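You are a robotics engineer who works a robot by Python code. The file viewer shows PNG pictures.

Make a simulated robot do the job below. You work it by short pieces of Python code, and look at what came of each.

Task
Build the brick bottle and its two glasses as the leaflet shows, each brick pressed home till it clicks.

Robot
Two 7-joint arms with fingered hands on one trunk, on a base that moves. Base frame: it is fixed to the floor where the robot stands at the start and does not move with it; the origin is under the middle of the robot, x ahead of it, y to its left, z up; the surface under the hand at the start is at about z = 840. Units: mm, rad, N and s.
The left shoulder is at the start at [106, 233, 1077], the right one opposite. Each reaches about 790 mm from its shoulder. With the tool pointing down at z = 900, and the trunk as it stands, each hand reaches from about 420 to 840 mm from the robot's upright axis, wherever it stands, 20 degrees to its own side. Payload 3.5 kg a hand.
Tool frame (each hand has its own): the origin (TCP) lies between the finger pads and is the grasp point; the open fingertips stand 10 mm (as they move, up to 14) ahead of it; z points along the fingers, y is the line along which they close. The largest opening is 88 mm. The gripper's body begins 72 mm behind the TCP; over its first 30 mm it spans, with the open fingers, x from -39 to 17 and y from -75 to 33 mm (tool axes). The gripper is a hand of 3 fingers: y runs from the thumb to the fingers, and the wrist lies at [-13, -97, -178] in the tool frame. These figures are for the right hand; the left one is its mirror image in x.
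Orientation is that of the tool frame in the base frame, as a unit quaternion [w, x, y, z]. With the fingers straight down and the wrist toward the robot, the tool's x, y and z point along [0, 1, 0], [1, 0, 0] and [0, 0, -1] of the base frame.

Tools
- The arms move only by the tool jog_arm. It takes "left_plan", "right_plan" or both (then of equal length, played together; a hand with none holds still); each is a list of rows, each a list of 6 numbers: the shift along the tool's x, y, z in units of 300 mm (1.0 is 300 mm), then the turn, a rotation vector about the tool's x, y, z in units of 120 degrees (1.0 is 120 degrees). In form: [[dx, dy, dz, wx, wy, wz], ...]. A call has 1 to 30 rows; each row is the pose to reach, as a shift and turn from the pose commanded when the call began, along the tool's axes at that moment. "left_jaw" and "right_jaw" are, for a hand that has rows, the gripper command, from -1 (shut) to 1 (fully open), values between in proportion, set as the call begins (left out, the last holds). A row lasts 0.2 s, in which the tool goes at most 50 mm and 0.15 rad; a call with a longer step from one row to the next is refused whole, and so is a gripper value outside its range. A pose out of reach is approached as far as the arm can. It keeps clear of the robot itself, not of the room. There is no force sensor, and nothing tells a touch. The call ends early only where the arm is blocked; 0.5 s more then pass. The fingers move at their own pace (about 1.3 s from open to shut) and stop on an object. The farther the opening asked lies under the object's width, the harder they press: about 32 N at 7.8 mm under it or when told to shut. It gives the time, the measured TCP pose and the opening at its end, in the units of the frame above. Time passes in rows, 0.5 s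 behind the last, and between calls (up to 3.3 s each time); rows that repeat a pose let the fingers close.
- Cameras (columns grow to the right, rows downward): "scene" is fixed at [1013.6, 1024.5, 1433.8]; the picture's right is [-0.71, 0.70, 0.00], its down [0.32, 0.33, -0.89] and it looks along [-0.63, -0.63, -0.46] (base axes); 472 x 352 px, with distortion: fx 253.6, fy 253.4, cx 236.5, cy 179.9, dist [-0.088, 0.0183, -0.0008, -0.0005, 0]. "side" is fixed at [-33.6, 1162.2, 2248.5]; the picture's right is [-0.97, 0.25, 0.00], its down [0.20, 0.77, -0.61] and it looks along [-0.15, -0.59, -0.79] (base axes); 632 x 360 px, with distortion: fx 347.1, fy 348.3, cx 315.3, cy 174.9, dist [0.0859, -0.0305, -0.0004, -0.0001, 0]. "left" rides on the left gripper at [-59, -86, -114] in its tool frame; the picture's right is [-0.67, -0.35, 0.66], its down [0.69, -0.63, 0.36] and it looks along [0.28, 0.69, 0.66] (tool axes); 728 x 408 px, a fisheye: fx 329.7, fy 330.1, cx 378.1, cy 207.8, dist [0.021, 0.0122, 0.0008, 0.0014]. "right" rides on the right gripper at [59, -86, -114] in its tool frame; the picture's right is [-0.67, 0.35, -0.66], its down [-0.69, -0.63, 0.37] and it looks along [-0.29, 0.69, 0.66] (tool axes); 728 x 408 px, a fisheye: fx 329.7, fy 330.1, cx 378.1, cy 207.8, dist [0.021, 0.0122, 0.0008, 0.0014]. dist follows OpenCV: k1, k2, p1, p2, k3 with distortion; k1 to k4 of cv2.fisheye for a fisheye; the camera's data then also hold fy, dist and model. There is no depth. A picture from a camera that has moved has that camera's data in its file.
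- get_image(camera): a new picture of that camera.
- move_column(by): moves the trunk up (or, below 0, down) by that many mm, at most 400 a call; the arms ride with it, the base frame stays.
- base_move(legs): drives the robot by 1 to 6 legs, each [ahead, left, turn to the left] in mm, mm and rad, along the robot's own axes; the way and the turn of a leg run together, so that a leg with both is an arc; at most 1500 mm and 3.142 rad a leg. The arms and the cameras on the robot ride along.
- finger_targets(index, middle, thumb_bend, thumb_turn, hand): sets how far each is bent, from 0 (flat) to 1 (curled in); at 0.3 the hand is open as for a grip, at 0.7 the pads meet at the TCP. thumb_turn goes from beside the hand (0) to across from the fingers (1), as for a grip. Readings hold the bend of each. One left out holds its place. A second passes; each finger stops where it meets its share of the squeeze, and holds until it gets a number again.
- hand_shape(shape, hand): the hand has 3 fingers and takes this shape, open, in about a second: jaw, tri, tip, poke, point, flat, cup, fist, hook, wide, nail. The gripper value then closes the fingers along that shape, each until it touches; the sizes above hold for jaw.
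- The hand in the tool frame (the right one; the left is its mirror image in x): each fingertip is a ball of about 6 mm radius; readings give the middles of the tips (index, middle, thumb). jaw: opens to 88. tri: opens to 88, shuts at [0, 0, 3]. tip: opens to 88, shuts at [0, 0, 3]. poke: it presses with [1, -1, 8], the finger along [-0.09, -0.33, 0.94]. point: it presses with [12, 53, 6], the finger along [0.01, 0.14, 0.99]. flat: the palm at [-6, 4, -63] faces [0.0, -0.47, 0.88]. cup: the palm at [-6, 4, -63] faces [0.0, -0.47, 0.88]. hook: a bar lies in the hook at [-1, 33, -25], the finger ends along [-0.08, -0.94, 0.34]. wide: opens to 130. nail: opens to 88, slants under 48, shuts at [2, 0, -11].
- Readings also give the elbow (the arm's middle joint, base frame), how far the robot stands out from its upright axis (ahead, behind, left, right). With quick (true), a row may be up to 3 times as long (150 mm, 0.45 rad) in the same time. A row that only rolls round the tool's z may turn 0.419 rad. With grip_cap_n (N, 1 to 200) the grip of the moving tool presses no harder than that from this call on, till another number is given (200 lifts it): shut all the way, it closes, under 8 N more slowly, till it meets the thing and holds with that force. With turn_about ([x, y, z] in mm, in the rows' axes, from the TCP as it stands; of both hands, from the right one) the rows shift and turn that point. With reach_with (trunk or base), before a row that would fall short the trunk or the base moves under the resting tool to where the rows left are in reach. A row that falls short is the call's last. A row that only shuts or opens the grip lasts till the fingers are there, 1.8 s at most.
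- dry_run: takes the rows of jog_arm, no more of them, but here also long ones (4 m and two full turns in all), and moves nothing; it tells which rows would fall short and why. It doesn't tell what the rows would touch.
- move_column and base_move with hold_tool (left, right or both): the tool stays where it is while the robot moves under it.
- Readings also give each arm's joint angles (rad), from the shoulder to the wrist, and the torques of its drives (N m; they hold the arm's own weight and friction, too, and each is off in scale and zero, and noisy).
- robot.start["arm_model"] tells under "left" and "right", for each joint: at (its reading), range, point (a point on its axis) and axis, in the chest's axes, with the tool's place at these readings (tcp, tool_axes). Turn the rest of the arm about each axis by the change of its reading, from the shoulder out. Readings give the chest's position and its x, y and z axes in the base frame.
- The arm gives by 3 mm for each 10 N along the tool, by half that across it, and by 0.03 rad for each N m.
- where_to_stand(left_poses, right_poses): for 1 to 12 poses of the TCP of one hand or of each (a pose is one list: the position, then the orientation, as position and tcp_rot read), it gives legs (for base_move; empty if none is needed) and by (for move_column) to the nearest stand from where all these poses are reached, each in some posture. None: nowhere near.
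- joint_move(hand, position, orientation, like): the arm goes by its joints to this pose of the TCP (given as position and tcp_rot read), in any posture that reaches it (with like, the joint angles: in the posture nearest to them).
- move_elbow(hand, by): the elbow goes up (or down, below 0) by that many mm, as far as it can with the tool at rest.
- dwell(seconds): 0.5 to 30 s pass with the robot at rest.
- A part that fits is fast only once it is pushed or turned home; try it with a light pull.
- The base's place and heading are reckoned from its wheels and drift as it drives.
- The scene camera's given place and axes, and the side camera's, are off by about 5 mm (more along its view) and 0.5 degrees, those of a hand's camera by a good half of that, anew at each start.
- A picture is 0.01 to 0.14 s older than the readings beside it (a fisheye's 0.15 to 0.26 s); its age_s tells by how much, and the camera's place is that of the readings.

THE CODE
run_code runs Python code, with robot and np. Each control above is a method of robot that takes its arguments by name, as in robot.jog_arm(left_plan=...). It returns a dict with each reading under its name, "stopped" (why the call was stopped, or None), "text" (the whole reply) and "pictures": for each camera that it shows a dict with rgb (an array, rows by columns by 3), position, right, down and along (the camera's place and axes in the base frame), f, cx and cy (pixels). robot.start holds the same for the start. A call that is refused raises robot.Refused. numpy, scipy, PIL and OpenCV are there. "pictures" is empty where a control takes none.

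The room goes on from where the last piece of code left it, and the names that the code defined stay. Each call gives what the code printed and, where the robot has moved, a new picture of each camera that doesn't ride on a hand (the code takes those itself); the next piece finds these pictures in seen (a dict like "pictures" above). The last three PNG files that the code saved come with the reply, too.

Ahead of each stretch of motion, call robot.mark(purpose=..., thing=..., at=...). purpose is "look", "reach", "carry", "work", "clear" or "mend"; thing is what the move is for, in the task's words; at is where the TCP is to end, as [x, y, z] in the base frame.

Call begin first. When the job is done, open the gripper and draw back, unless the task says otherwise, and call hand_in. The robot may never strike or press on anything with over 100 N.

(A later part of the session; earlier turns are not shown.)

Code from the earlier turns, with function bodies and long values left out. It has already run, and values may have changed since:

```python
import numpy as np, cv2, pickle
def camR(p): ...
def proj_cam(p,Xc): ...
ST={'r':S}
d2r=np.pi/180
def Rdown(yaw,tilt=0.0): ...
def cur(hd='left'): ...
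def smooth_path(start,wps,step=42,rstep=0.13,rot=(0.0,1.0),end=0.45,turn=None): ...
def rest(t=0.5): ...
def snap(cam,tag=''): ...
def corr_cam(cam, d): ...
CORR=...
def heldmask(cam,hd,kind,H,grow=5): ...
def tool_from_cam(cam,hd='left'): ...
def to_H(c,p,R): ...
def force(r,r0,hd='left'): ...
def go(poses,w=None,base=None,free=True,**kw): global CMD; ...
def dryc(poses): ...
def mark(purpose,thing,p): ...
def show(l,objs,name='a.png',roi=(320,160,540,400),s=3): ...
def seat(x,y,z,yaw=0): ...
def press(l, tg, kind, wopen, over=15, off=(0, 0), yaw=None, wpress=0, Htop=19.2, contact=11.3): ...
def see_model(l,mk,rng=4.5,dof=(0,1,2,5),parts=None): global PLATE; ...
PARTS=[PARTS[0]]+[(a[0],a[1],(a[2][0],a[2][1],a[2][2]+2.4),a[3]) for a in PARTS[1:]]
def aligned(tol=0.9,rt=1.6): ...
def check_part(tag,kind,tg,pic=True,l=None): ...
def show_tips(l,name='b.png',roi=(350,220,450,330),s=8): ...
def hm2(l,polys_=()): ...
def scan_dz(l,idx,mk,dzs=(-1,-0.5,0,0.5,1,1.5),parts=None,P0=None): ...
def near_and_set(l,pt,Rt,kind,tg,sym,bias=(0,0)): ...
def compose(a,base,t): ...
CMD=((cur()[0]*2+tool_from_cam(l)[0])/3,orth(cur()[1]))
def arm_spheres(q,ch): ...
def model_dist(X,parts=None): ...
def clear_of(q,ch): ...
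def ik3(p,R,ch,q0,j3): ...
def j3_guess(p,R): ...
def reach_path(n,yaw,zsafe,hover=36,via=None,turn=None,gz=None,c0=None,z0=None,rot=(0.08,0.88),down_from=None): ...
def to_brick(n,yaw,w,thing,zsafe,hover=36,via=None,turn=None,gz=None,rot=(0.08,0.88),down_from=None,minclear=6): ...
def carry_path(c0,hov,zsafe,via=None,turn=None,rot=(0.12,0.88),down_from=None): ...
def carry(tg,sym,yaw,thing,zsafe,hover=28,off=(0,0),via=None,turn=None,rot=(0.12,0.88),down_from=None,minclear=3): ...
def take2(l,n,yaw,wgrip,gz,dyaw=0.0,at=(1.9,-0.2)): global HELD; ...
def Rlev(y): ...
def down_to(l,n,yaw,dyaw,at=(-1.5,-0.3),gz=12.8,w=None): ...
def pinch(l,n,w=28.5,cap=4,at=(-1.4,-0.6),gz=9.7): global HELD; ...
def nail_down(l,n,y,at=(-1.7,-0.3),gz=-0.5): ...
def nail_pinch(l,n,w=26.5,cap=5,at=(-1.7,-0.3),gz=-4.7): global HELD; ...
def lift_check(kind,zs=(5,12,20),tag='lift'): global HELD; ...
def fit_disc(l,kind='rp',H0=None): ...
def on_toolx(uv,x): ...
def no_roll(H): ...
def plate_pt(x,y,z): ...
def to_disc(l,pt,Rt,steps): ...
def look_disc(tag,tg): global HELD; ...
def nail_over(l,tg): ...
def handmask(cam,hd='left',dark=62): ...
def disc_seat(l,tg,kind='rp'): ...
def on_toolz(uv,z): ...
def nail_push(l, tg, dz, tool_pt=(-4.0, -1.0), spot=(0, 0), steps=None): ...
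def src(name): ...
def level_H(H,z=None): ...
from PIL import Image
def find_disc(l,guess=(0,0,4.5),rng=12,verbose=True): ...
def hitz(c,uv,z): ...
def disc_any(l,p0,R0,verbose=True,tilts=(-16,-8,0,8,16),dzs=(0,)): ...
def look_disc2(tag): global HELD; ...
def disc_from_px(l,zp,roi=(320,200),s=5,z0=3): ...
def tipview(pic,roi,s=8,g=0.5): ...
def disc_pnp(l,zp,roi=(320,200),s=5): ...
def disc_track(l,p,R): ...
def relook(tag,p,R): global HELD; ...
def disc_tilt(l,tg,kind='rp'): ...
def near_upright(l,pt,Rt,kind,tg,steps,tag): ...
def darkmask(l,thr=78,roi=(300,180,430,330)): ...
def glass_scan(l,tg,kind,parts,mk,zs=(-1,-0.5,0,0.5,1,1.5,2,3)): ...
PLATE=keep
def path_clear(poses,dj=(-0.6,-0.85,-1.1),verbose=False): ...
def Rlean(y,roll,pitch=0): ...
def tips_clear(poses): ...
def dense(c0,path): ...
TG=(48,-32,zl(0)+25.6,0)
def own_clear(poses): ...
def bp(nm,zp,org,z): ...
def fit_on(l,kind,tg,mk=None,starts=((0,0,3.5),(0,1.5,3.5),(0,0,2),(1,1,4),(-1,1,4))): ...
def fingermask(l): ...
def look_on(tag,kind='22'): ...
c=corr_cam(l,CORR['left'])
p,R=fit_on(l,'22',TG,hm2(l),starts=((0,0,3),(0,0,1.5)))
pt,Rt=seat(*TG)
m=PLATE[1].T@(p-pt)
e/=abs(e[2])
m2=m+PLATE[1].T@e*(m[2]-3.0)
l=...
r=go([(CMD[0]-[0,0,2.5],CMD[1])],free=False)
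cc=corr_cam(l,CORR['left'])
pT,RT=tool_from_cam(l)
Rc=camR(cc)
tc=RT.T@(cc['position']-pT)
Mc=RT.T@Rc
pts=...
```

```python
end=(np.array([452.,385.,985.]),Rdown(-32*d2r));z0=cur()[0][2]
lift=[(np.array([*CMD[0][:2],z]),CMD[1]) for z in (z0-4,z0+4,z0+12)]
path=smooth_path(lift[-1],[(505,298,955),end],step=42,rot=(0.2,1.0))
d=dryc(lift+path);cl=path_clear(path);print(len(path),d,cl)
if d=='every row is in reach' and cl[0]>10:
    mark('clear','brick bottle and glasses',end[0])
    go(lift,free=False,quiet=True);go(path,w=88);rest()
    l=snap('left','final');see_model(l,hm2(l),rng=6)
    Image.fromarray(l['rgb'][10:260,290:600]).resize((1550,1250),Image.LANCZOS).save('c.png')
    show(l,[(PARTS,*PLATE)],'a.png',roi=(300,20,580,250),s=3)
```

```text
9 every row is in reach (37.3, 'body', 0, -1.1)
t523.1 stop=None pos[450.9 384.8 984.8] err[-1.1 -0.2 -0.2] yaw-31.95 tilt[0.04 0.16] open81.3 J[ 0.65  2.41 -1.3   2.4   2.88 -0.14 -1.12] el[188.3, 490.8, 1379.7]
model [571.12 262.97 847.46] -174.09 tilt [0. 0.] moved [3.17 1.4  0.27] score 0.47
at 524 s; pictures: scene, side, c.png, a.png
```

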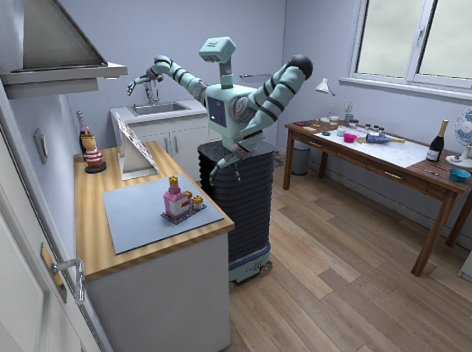

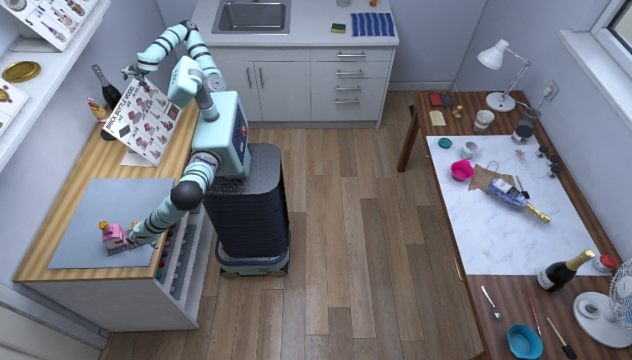

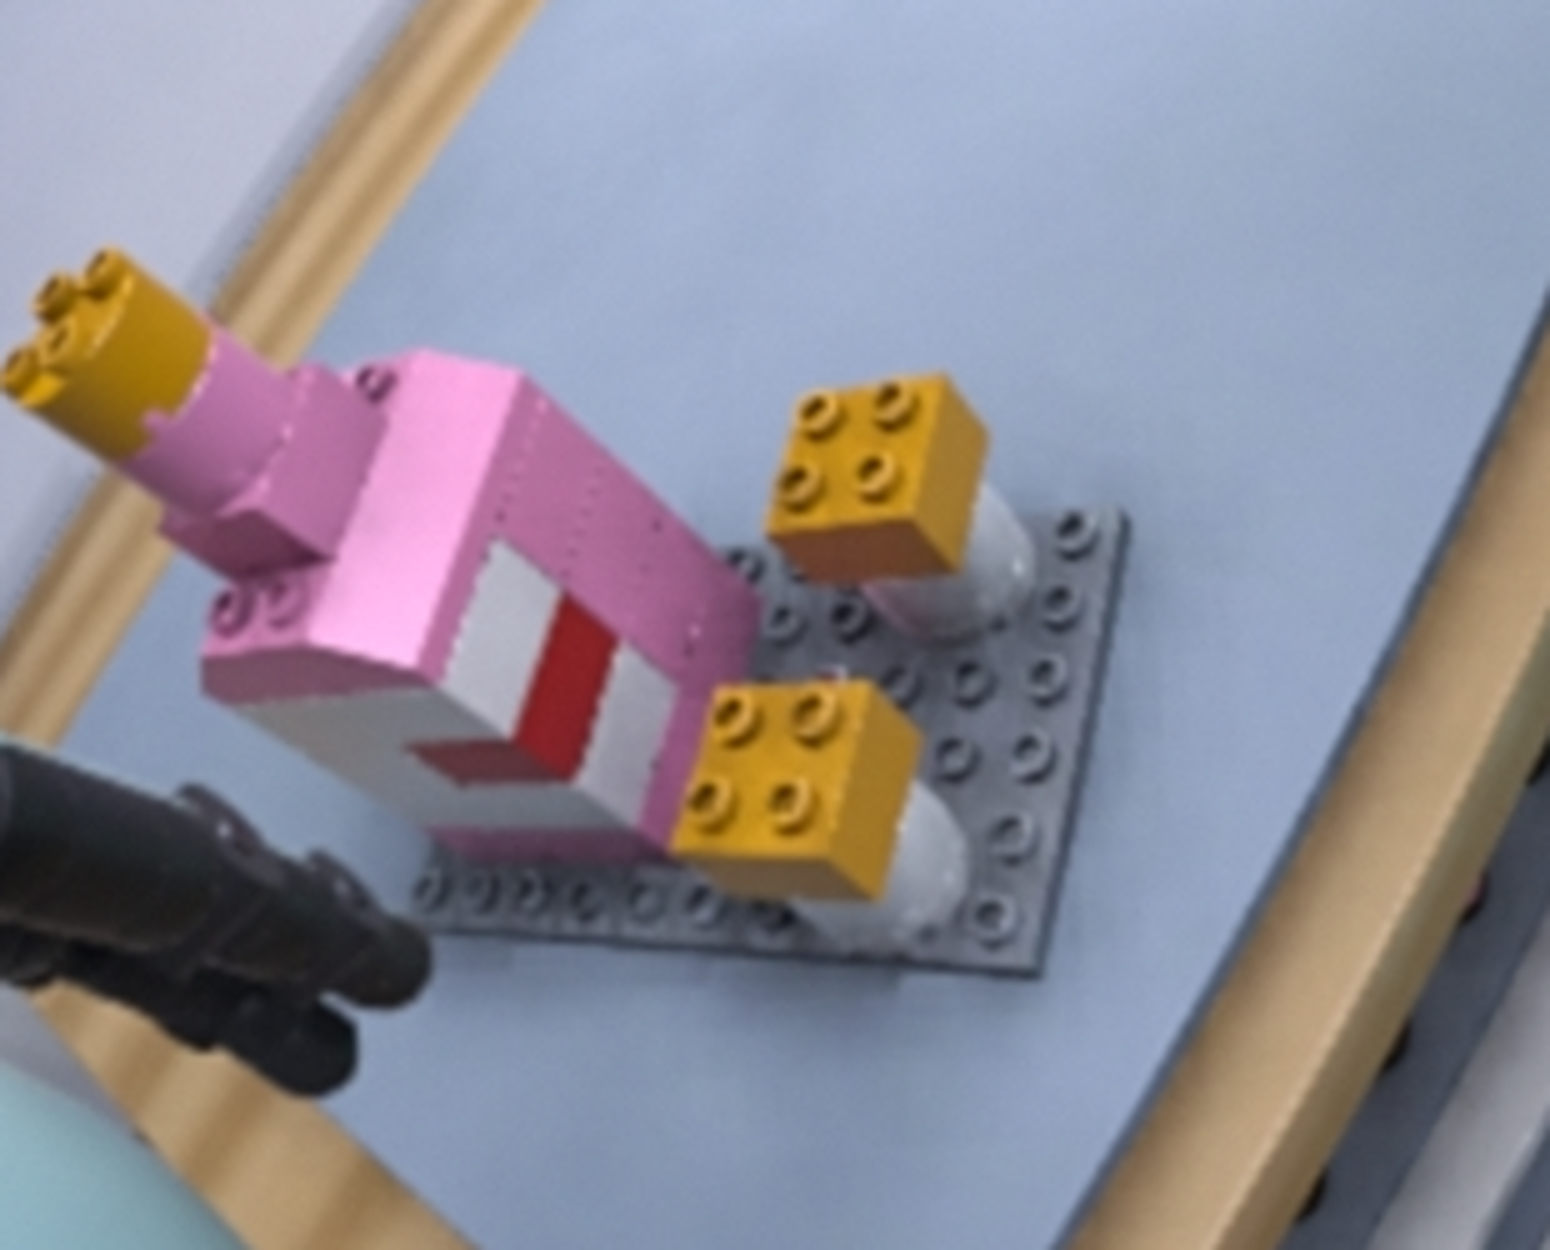

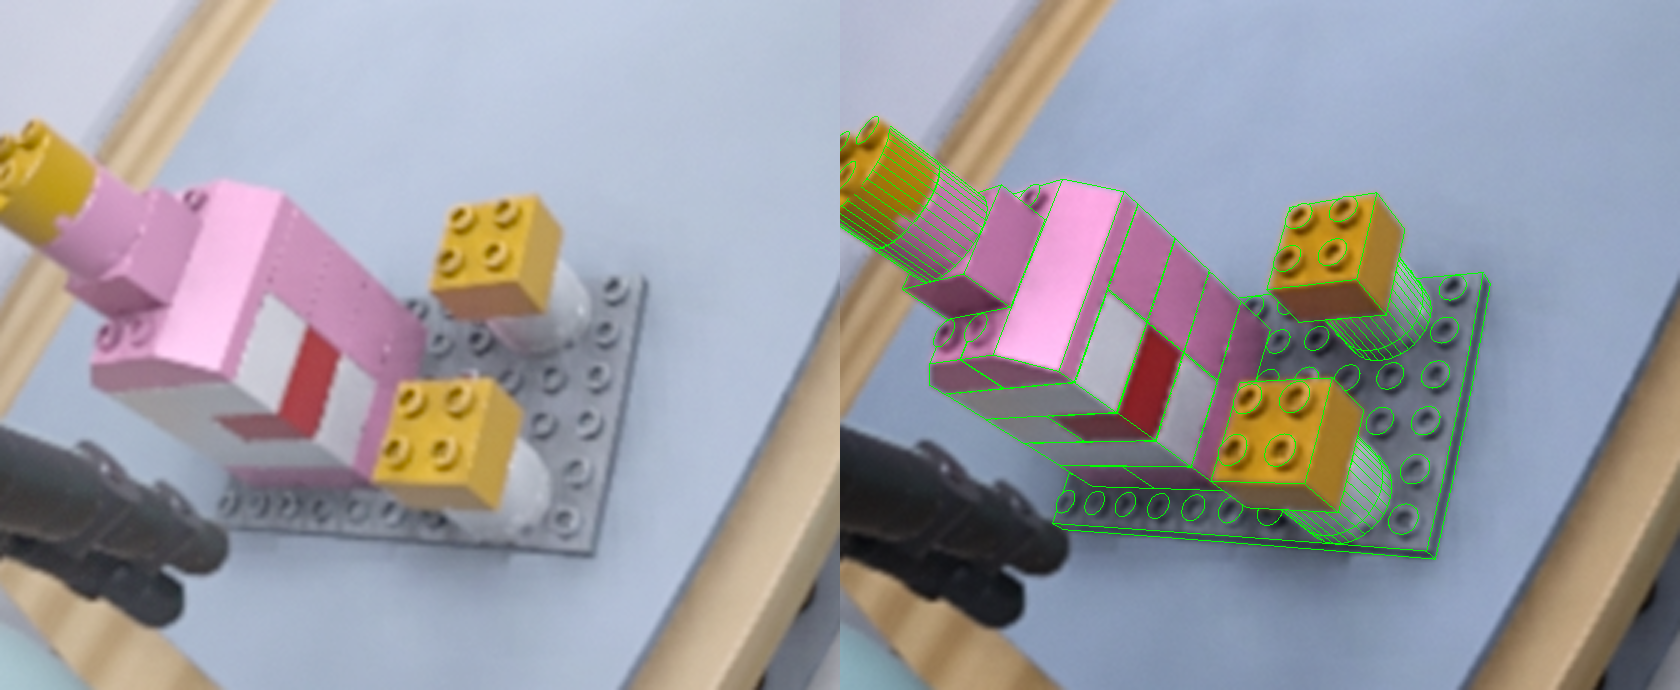

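```python
names=[a[0] for a in PARTS];print(len(PARTS),[(a[0],a[1],tuple(np.round(a[2],1))) for a in PARTS])
for i in [k for k,a in enumerate(PARTS) if a[0] in('gold2','gold3') or a[2][2]>130]:
    print(PARTS[i][0]);scan_dz(l,[i],hm2(l))
rp=robot.get_image(camera='right')['pictures']['right']
Image.fromarray(rp['rgb'][290:408,60:290]).resize((1610,826),Image.LANCZOS).save('b.png')
print(ST['r']['left_opening'],ST['r']['right_opening'])
```

```text
21 [('base', 'base', (np.int64(0), np.int64(0), np.int64(0))), ('pink90', '24', (np.float64(-16.0), np.float64(0.0), np.float64(6.6))), ('pink90', '24', (np.float64(-48.0), np.float64(0.0), np.float64(6.6))), ('pink0', '24', (np.float64(-32.0), np.float64(16.0), np.float64(25.8))), ('white0', '24', (np.float64(-32.0), np.float64(-16.0), np.float64(25.8))), ('white0', '22', (np.float64(-48.0), np.float64(-16.0), np.float64(45.0))), ('red0', '22', (np.float64(-16.0), np.float64(-16.0), np.float64(45.0))), ('pink0', '24', (np.float64(-32.0), np.float64(16.0), np.float64(45.0))), ('white0', '24', (np.float64(-32.0), np.float64(-16.0), np.float64(64.2))), ('pink0', '24', (np.float64(-32.0), np.float64(16.0), np.float64(64.2))), ('pinks1', 'sl', (np.float64(-48.0), np.float64(0.0), np.float64(83.4))), ('pinks2', 'sl', (np.float64(-16.0), np.float64(0.0), np.float64(83.4))), ('pinkn', '22', (np.float64(-32.0), np.float64(0.0), np.float64(102.6))), ('pinkr', 'rd', (np.float64(-32.0), np.float64(0.0), np.float64(121.8))), ('goldr', 'rd', (np.float64(-32.0), np.float64(0.0), np.float64(141.0))), ('whitef1', 'rp', (np.float64(48.0), np.float64(32.0), np.float64(6.6))), ('whitef2', 'rp', (np.float64(48.0), np.float64(-32.0), np.float64(6.6))), ('whiter1', 'rd', (np.float64(48.0), np.float64(32.0), np.float64(13.0))), ('whiter2', 'rd', (np.float64(48.0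), np.float64(-32.0), np.float64(13.0))), ('gold2', '22', (np.float64(48.0), np.float64(32.0), np.float64(32.2))), ('gold3', '22', (np.float64(48.0), np.float64(-32.0), np.float64(32.2)))]
goldr
dz (-1, -0.5, 0, 0.5, 1, 1.5) scores [0.4871, 0.4766, 0.4681, 0.4718, 0.4845, 0.5035]
gold2
dz (-1, -0.5, 0, 0.5, 1, 1.5) scores [0.4839, 0.4723, 0.4681, 0.4737, 0.4936, 0.5124]
gold3
dz (-1, -0.5, 0, 0.5, 1, 1.5) scores [0.4782, 0.473, 0.4681, 0.4704, 0.4798, 0.4937]
81.3 87.8
at 526 s; pictures: b.png
```

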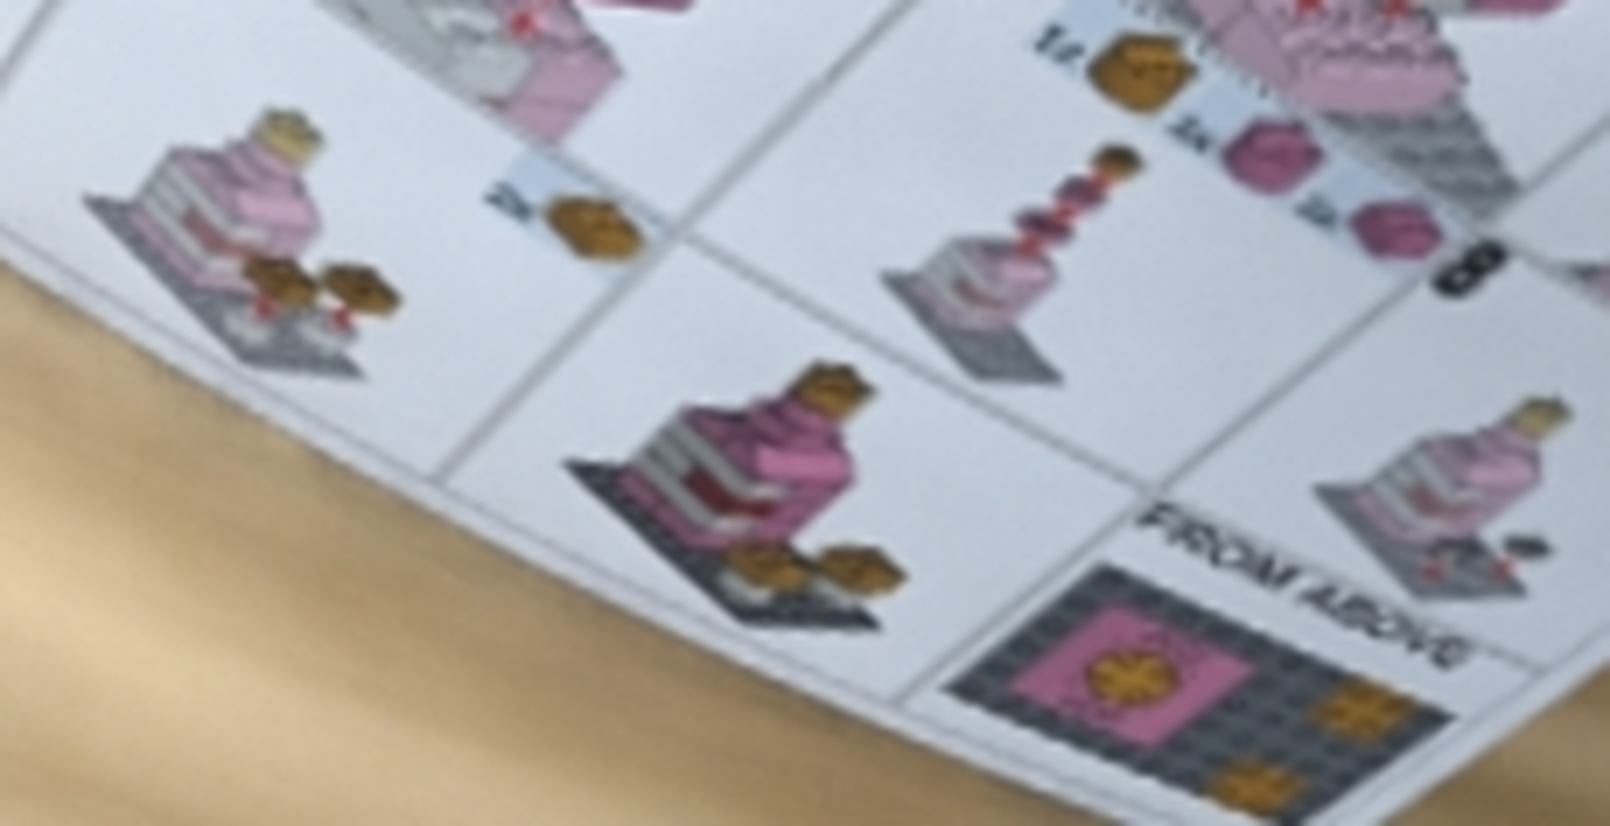

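Request:
hand_in()

```text
Handed in.
```

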